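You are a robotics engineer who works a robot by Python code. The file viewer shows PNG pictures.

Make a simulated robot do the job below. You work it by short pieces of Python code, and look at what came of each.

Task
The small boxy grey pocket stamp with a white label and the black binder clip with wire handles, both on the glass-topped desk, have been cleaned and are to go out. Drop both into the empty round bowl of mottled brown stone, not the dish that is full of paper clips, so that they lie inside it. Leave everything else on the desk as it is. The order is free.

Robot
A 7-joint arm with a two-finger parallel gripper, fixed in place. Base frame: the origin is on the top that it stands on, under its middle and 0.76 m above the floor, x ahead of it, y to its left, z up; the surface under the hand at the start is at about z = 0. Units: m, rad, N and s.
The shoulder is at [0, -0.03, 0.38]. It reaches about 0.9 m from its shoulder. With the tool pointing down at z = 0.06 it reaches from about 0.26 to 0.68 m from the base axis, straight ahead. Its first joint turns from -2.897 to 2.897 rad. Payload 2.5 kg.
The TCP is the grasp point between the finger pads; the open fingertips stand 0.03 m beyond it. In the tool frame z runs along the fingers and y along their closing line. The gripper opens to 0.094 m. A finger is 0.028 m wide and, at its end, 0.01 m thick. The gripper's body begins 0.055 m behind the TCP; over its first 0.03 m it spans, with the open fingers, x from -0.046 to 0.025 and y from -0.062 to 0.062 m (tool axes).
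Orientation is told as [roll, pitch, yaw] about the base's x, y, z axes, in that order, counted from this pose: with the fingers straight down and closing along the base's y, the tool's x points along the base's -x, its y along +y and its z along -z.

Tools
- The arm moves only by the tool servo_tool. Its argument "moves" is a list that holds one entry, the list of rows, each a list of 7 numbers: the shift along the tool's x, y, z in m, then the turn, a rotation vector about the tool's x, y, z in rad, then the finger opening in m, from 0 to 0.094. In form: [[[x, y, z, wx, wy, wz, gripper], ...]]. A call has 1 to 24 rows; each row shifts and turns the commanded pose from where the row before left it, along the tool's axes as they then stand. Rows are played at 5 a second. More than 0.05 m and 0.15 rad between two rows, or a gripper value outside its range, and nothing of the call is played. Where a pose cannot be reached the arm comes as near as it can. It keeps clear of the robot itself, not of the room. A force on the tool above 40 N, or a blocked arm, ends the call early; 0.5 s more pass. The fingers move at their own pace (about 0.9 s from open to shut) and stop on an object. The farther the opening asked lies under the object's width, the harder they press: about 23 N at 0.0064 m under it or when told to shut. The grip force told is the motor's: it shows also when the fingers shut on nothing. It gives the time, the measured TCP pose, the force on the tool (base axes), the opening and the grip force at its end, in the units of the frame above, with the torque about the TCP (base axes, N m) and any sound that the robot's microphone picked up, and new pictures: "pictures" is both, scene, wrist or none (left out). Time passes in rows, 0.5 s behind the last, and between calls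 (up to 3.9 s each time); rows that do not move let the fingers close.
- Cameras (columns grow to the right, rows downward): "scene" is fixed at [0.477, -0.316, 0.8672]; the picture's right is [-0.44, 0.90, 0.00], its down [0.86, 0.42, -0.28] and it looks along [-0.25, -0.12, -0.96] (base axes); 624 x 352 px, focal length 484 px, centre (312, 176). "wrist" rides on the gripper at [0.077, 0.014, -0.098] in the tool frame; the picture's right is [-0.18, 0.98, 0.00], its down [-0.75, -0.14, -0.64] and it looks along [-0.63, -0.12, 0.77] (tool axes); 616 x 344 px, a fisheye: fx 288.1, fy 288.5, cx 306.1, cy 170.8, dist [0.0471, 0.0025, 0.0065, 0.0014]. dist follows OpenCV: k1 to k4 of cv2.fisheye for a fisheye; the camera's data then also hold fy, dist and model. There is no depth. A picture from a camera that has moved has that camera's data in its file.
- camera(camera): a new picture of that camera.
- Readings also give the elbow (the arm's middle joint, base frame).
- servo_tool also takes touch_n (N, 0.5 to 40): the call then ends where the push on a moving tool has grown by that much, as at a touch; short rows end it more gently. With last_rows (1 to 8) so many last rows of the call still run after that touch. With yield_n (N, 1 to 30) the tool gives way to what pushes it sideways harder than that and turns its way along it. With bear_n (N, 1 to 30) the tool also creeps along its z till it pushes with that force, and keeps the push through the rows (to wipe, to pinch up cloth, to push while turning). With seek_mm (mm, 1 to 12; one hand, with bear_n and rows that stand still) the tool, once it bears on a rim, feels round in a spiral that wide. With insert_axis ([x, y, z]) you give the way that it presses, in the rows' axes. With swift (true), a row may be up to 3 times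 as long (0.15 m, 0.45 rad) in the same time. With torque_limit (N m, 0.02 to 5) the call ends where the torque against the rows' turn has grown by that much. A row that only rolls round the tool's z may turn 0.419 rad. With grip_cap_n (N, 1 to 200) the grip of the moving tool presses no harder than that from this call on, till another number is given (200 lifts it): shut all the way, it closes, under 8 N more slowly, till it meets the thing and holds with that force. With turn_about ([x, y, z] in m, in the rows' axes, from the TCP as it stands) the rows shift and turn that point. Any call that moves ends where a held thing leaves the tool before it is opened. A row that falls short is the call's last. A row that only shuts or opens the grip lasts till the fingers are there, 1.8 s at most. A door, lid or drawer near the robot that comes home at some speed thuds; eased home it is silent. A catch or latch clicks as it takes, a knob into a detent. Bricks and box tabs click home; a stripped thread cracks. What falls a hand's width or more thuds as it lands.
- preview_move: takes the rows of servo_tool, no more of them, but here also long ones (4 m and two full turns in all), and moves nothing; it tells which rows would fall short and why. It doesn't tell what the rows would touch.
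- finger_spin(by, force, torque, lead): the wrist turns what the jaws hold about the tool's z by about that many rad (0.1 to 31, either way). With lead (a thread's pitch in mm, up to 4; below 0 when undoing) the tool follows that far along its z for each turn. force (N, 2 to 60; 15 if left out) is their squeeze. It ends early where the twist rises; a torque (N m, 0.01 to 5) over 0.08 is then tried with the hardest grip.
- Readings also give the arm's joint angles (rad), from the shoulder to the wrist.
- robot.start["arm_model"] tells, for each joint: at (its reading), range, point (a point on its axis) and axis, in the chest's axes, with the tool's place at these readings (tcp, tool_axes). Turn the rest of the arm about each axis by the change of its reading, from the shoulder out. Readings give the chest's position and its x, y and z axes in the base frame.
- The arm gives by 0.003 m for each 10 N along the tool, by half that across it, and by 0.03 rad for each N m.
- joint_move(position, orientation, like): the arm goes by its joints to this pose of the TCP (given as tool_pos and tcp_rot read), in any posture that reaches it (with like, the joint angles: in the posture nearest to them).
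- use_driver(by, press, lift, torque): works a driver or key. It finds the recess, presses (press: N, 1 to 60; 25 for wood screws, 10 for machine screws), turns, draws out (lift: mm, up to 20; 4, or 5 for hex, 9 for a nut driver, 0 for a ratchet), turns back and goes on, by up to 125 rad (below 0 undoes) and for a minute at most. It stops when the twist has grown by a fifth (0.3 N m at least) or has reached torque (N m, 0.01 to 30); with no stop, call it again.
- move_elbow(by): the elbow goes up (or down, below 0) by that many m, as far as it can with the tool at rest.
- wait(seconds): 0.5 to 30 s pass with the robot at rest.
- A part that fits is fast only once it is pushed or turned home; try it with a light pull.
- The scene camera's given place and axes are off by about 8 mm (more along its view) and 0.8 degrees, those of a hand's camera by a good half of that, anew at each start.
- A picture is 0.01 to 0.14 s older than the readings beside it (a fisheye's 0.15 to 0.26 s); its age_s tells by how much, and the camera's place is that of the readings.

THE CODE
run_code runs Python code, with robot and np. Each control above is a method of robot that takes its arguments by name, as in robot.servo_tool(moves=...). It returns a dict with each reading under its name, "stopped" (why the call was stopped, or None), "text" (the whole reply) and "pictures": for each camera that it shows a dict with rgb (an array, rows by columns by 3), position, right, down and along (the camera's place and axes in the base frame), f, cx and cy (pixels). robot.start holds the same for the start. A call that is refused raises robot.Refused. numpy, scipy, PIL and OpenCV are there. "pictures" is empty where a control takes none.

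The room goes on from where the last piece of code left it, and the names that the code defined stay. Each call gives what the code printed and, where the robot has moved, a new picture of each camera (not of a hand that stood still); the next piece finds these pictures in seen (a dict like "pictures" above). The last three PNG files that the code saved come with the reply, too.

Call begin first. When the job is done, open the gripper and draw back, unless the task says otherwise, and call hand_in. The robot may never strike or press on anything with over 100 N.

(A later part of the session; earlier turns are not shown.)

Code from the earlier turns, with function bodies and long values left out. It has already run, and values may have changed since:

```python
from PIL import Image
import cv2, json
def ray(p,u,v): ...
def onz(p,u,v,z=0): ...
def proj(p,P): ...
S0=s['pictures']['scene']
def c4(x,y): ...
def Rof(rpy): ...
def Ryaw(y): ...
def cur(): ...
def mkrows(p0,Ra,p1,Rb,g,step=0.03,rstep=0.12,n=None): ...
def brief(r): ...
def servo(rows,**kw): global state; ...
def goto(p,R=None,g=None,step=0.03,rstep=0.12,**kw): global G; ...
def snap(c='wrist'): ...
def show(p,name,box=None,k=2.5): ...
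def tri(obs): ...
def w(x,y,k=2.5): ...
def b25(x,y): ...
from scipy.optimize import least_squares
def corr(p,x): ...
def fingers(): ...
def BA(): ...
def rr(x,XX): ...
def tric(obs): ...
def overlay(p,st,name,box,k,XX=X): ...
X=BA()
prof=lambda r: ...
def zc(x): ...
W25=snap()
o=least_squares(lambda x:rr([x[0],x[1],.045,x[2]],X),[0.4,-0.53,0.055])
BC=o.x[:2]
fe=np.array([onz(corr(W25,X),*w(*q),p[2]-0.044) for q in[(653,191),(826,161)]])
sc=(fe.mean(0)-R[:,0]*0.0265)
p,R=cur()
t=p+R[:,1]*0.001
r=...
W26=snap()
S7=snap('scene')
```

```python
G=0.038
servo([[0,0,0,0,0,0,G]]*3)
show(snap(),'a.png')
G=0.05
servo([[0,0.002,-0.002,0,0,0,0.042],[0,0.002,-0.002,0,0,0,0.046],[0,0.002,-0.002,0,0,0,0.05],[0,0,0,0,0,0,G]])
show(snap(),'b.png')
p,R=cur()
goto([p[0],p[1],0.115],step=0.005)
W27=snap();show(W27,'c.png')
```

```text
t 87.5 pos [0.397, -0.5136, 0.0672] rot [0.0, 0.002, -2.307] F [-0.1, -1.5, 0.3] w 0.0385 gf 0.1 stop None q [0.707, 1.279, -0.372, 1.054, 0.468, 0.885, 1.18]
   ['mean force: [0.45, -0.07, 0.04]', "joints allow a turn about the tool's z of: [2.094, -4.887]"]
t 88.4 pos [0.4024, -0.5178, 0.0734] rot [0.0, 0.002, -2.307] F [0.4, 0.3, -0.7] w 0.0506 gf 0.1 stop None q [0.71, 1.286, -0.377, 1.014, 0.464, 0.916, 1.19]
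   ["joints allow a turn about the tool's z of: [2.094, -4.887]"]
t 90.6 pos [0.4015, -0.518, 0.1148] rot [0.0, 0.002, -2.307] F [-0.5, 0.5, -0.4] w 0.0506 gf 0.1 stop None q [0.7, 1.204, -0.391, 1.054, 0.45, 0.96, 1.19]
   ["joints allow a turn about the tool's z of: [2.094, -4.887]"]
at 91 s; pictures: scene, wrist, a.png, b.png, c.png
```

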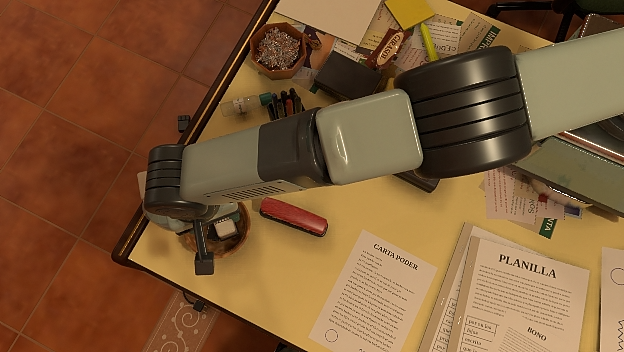

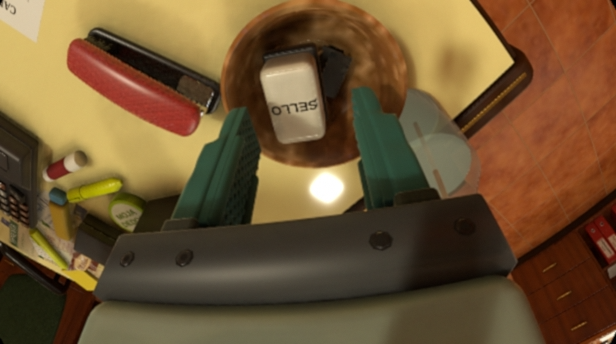

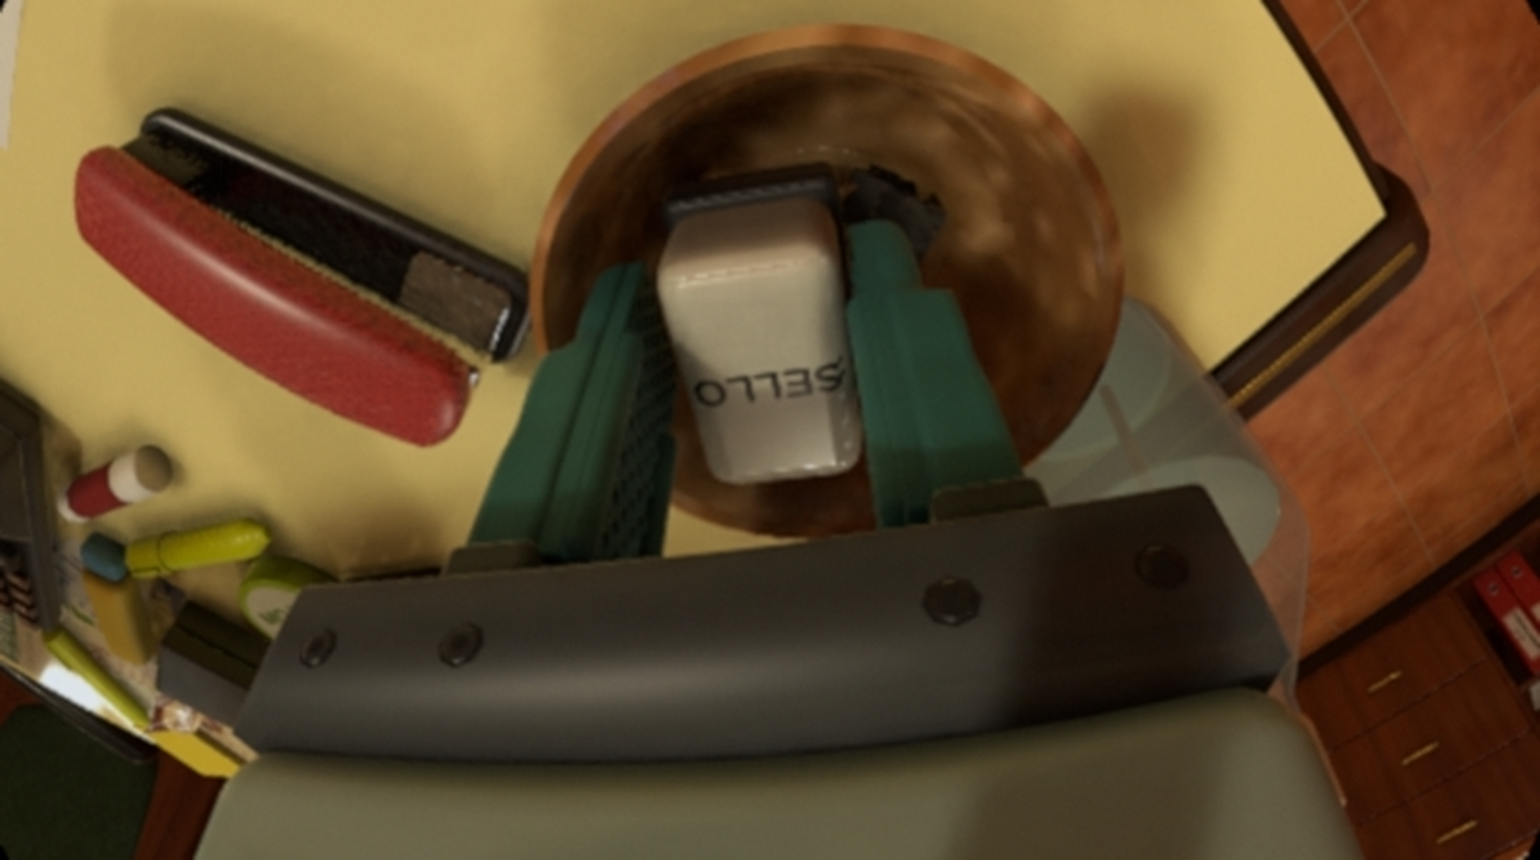

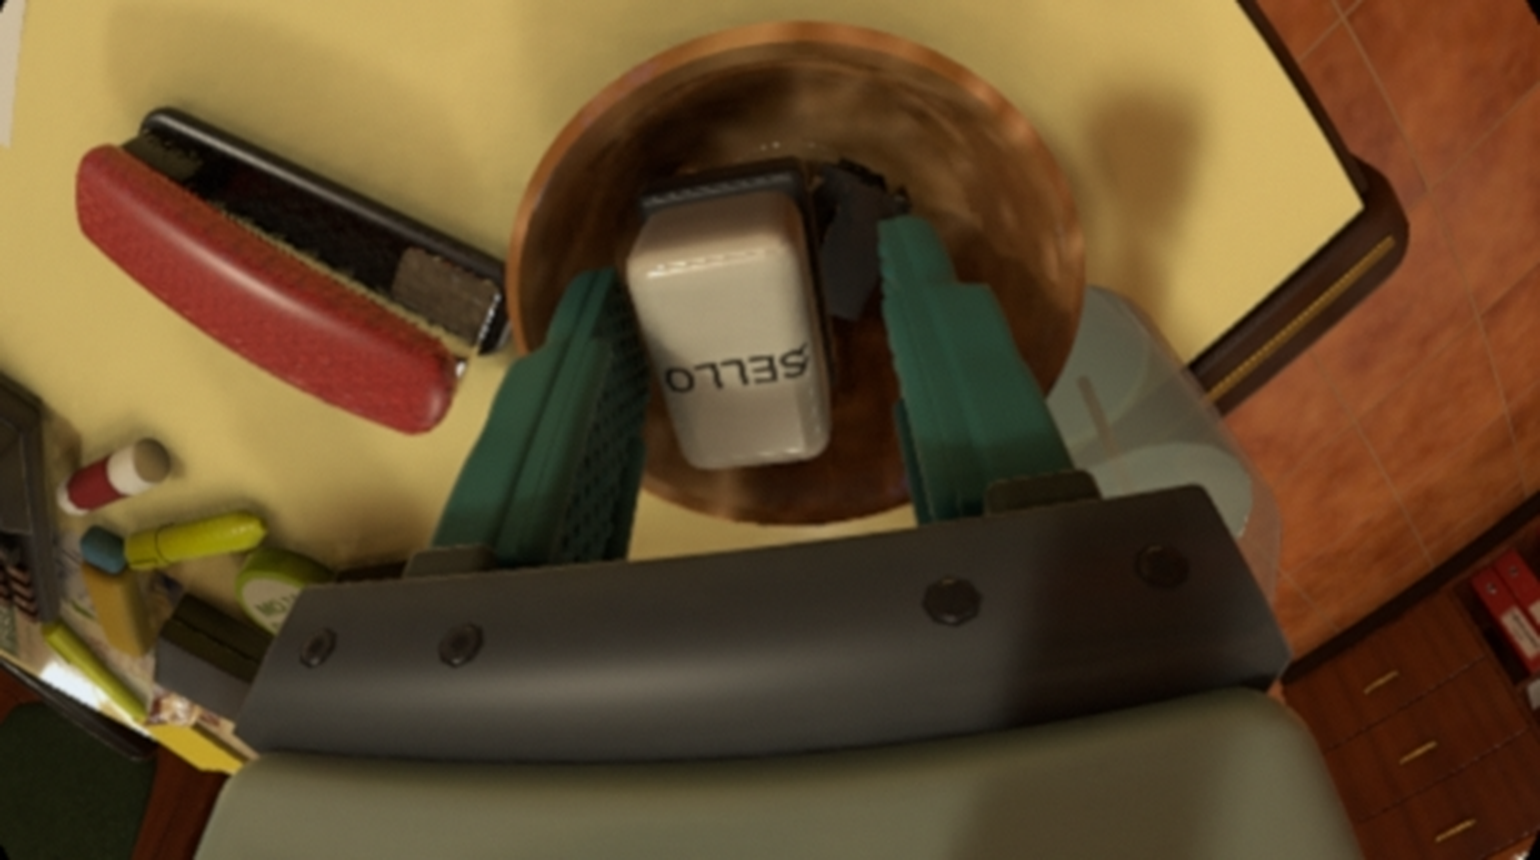

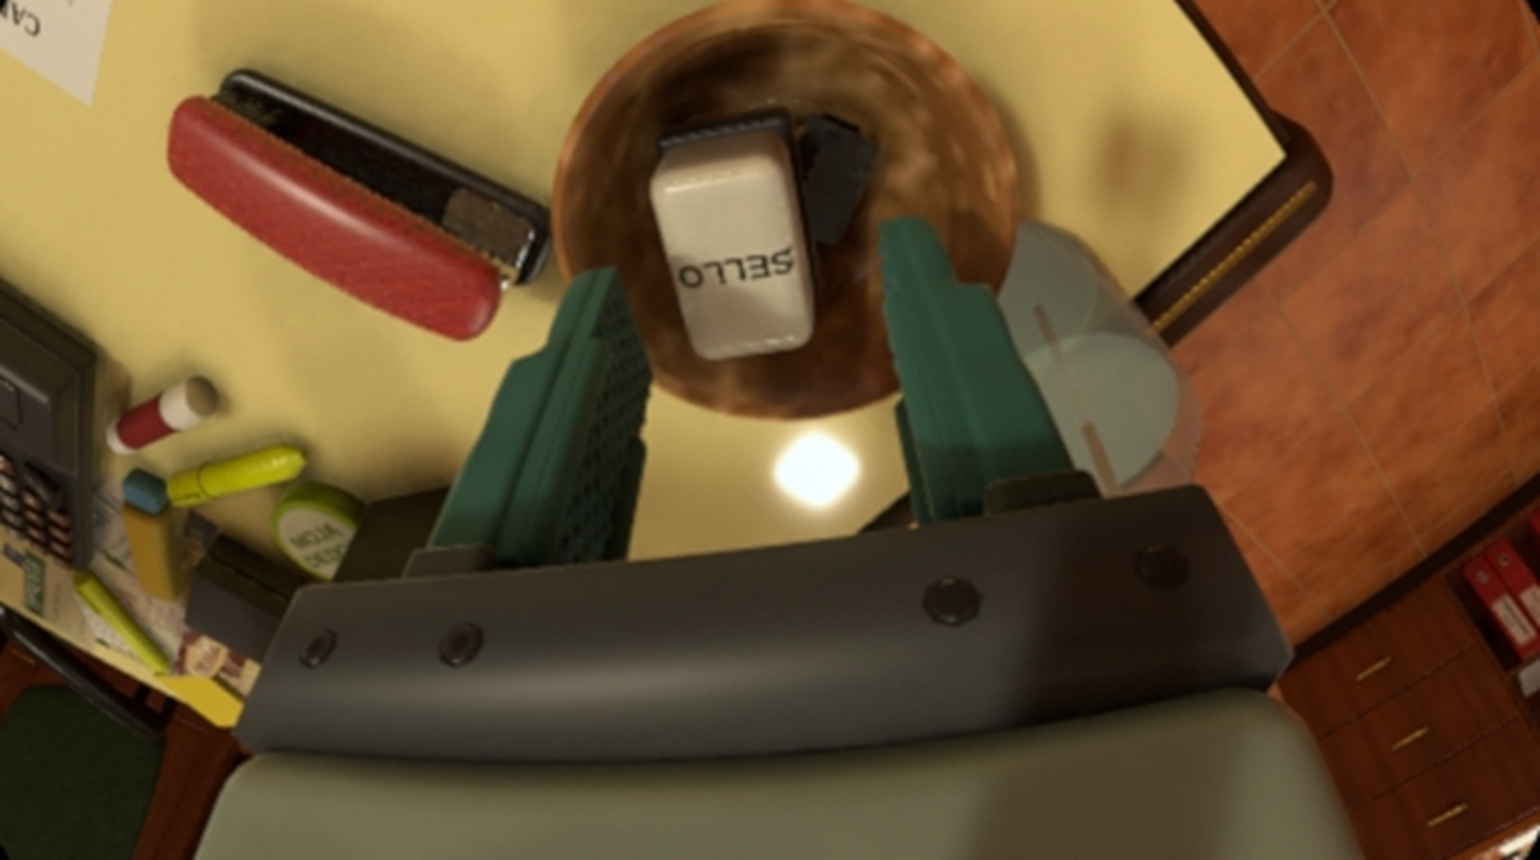

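```python
goto([0.40,-0.50,0.19],Ryaw(-2.2),step=0.02)
goto([0.44,-0.40,0.17],Ryaw(-1.85),g=0.094,step=0.025)
goto([0.44,-0.41,0.11],Ryaw(-1.85),step=0.02)
W28=snap();show(W28,'a.png')
S8=snap('scene');show(S8,'b.png',(130,160,280,280),7)
```

```text
t 91.8 pos [0.399, -0.5012, 0.191] rot [-0.001, 0.003, -2.193] F [-1.0, -0.7, 0.2] w 0.0506 gf 0.1 stop None q [0.667, 1.033, -0.393, 1.164, 0.401, 1.019, 1.098]
   ["joints allow a turn about the tool's z of: [2.094, -4.712]"]
t 93.2 pos [0.4429, -0.3983, 0.169] rot [0.001, -0.006, -1.857] F [1.2, 1.0, 0.8] w 0.0938 gf 0.1 stop None q [0.499, 0.948, -0.316, 1.41, 0.34, 0.833, 0.934]
   ["joints allow a turn about the tool's z of: [2.443, -4.712]"]
t 94.4 pos [0.4379, -0.4093, 0.1082] rot [-0.007, 0.001, -1.845] F [1.0, 0.2, 0.4] w 0.0938 gf 0.0 stop None q [0.545, 1.072, -0.286, 1.354, 0.361, 0.771, 0.895]
   ["joints allow a turn about the tool's z of: [2.443, -4.712]"]
at 94 s; pictures: scene, wrist, a.png, b.png
```

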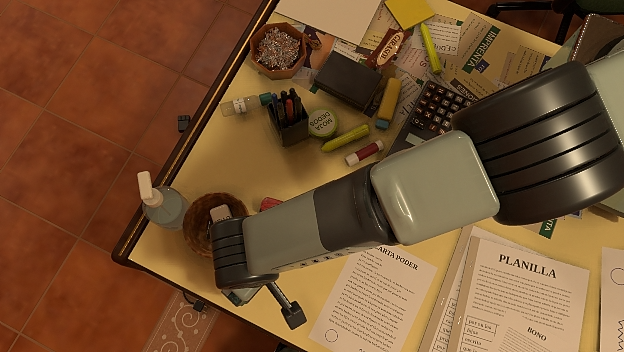

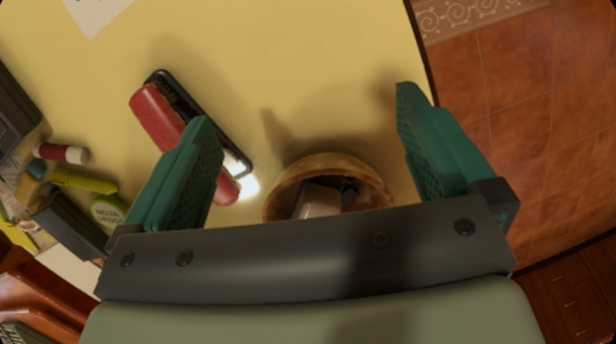

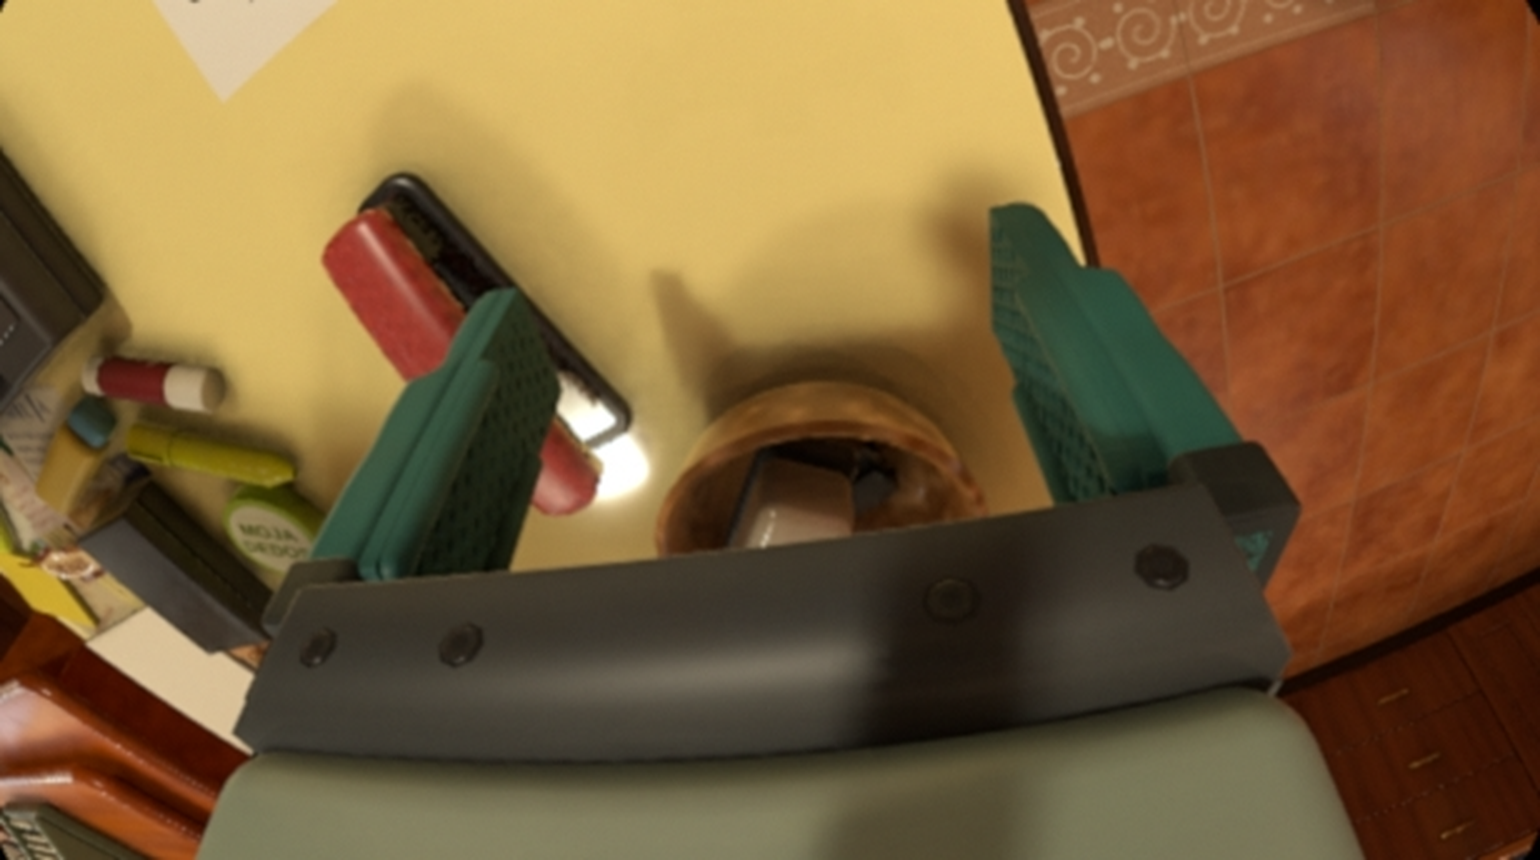

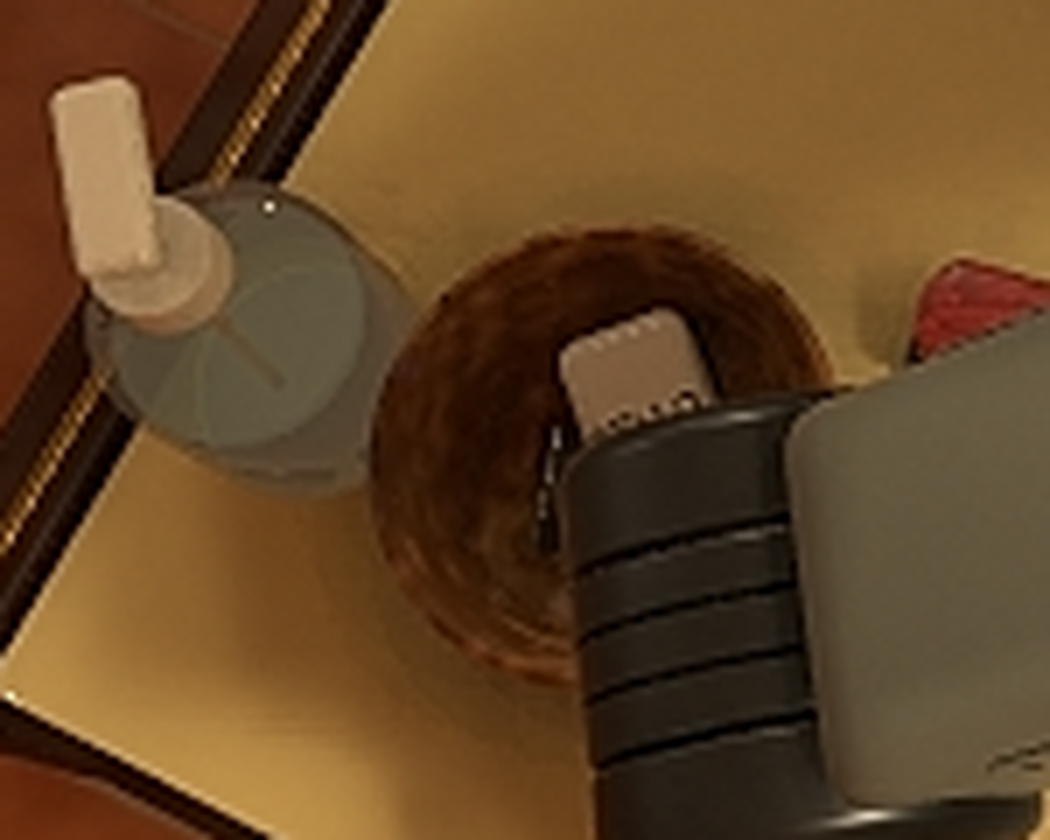

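```python
goto([0.43,-0.455,0.135],Ryaw(-1.85),step=0.02)
W29=snap();show(W29,'a.png')
goto([0.40,-0.42,0.28],Ryaw(-1.5),step=0.03)
goto([0.22,-0.38,0.32],Ryaw(-0.6),step=0.03)
goto([0.04,-0.367,0.30],Ryaw(0),step=0.03)
robot.wait(seconds=2)
S9=snap('scene');show(S9,'b.png')
a=S0['rgb'].astype(float);b=S9['rgb'].astype(float);b*=a.mean()/b.mean()
d=np.abs(cv2.GaussianBlur(a,(0,0),1)-cv2.GaussianBlur(b,(0,0),1)).max(2)
Image.fromarray(np.clip(d*5,0,255).astype(np.uint8)).resize((1248,704)).save('c.png')
```

```text
t 95.5 pos [0.43, -0.4558, 0.1366] rot [0.006, 0.001, -1.854] F [0.1, -0.8, 0.4] w 0.0938 gf 0.1 stop None q [0.62, 1.075, -0.298, 1.237, 0.349, 0.873, 0.86]
   ["joints allow a turn about the tool's z of: [2.443, -4.538]"]
t 97.2 pos [0.3995, -0.4202, 0.2811] rot [0.003, 0.0, -1.5] F [0.2, 0.1, 0.4] w 0.0938 gf 0.1 stop None q [0.602, 0.728, -0.272, 1.44, 0.216, 1.002, 0.576]
   ["joints allow a turn about the tool's z of: [2.967, -4.363]"]
t 99.4 pos [0.2207, -0.3808, 0.3202] rot [-0.001, 0.004, -0.598] F [0.0, -0.6, 0.0] w 0.0938 gf 0.0 stop None q [0.899, 0.321, -0.129, 1.99, 0.052, 0.838, -0.459]
   ["joints allow a turn about the tool's z of: [4.363, -3.665]"]
t 101.2 pos [0.0399, -0.3675, 0.3] rot [-0.001, -0.002, -0.005] F [-0.6, 0.5, 0.6] w 0.0938 gf 0.0 stop None q [1.304, 0.19, -0.162, 2.269, 0.054, 0.682, -1.501]
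   ["joints allow a turn about the tool's z of: [5.585, -1.571]"]
at 103 s; pictures: scene, wrist, a.png, b.png, c.png
```

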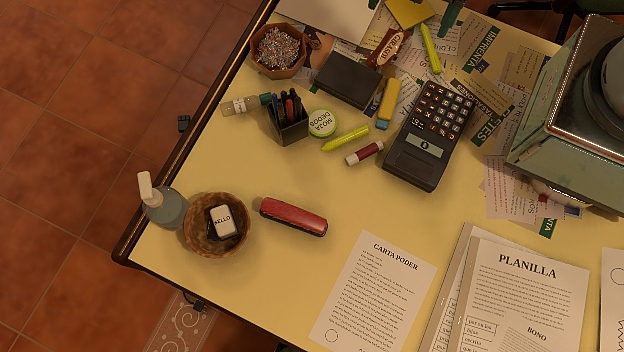

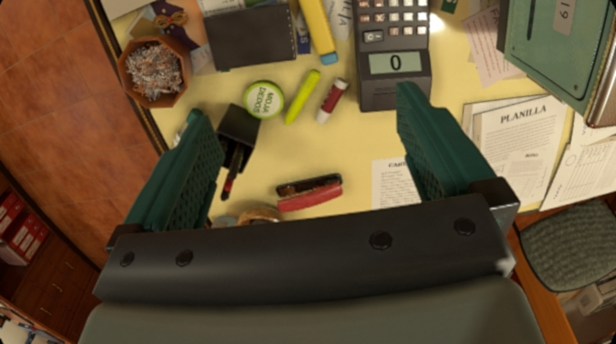

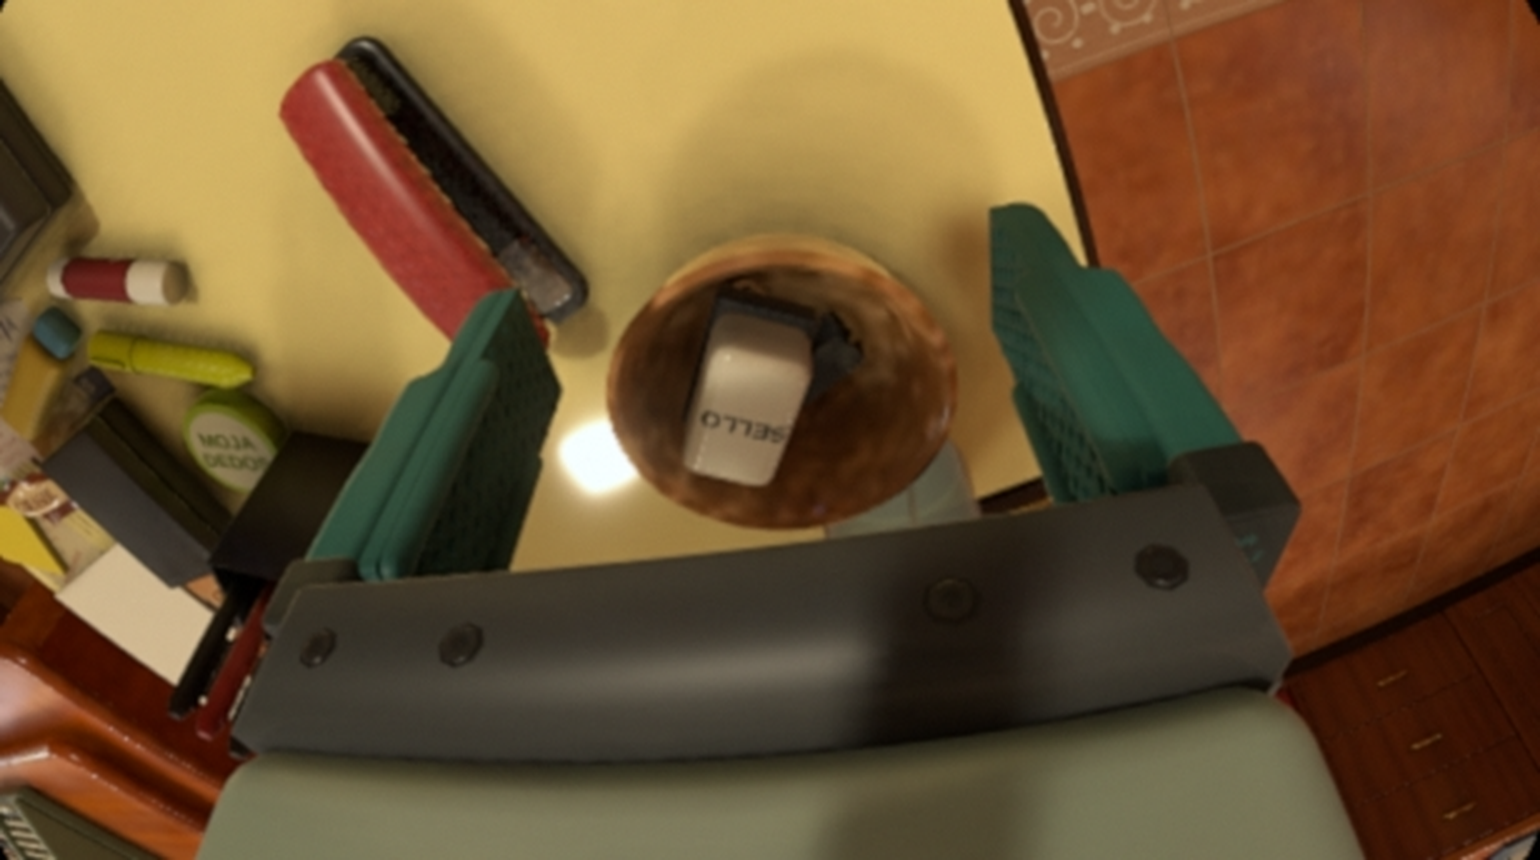

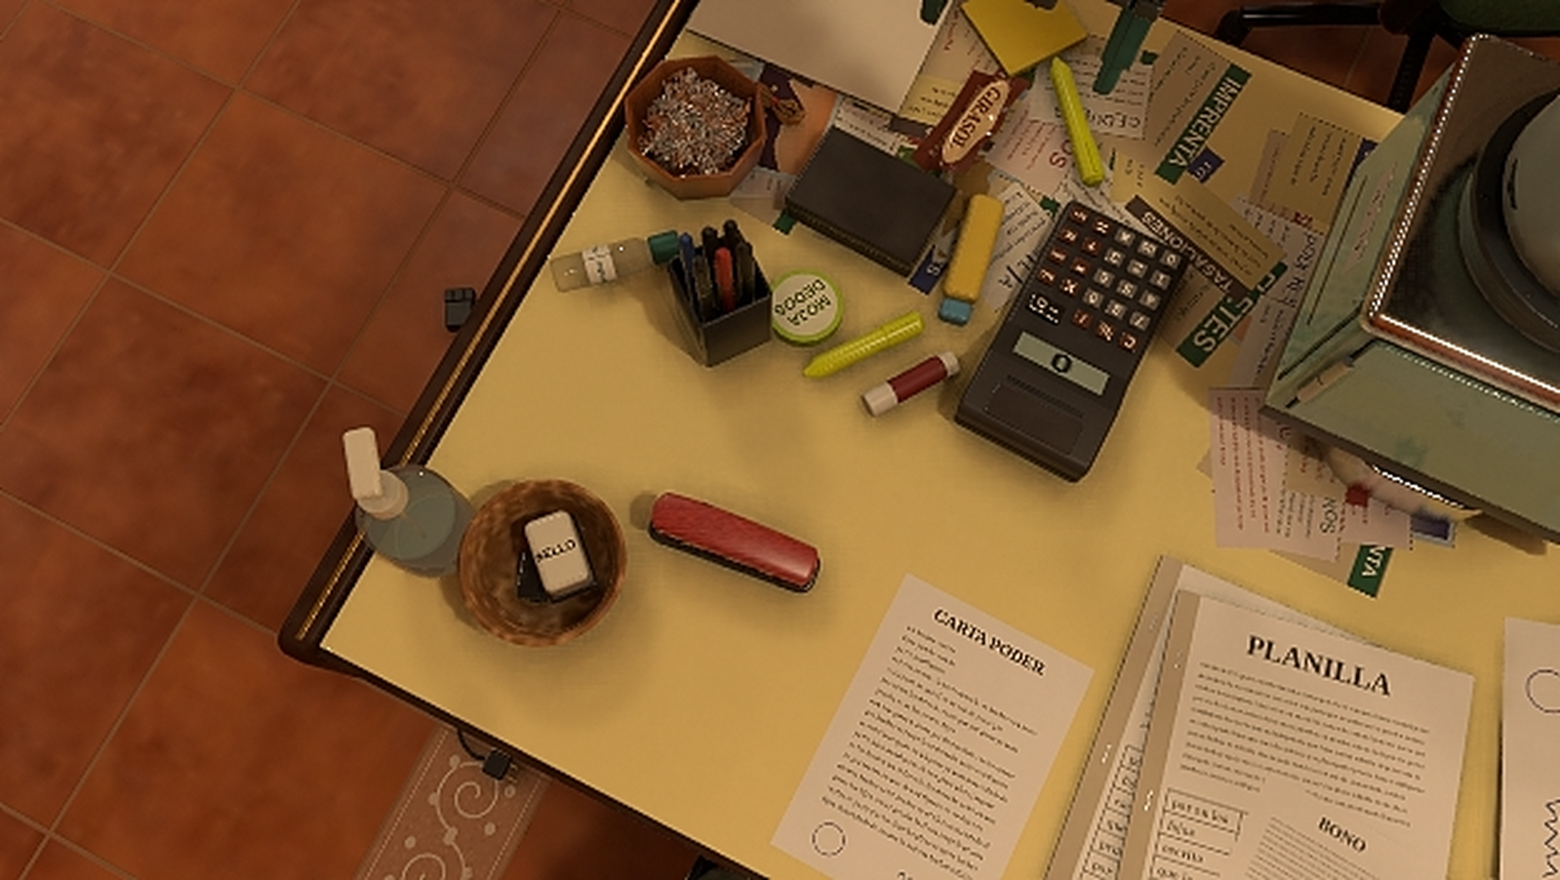

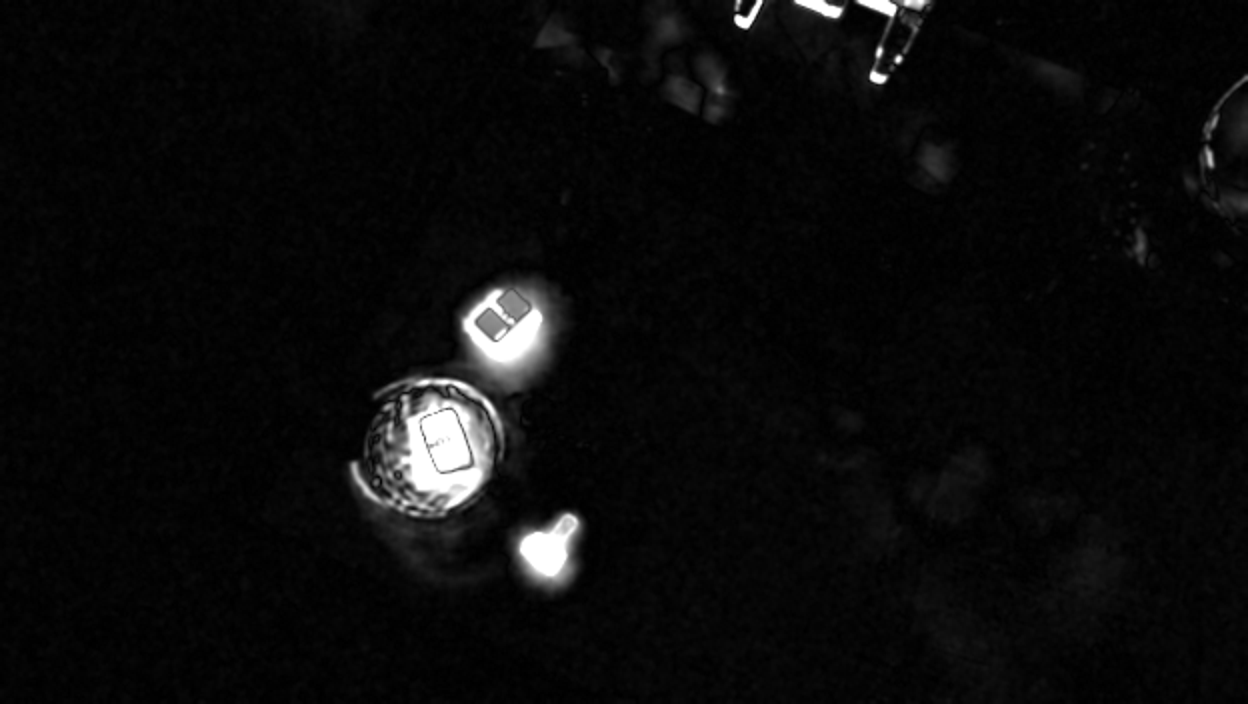

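Request:
hand_in()

```text
Handed in.
```

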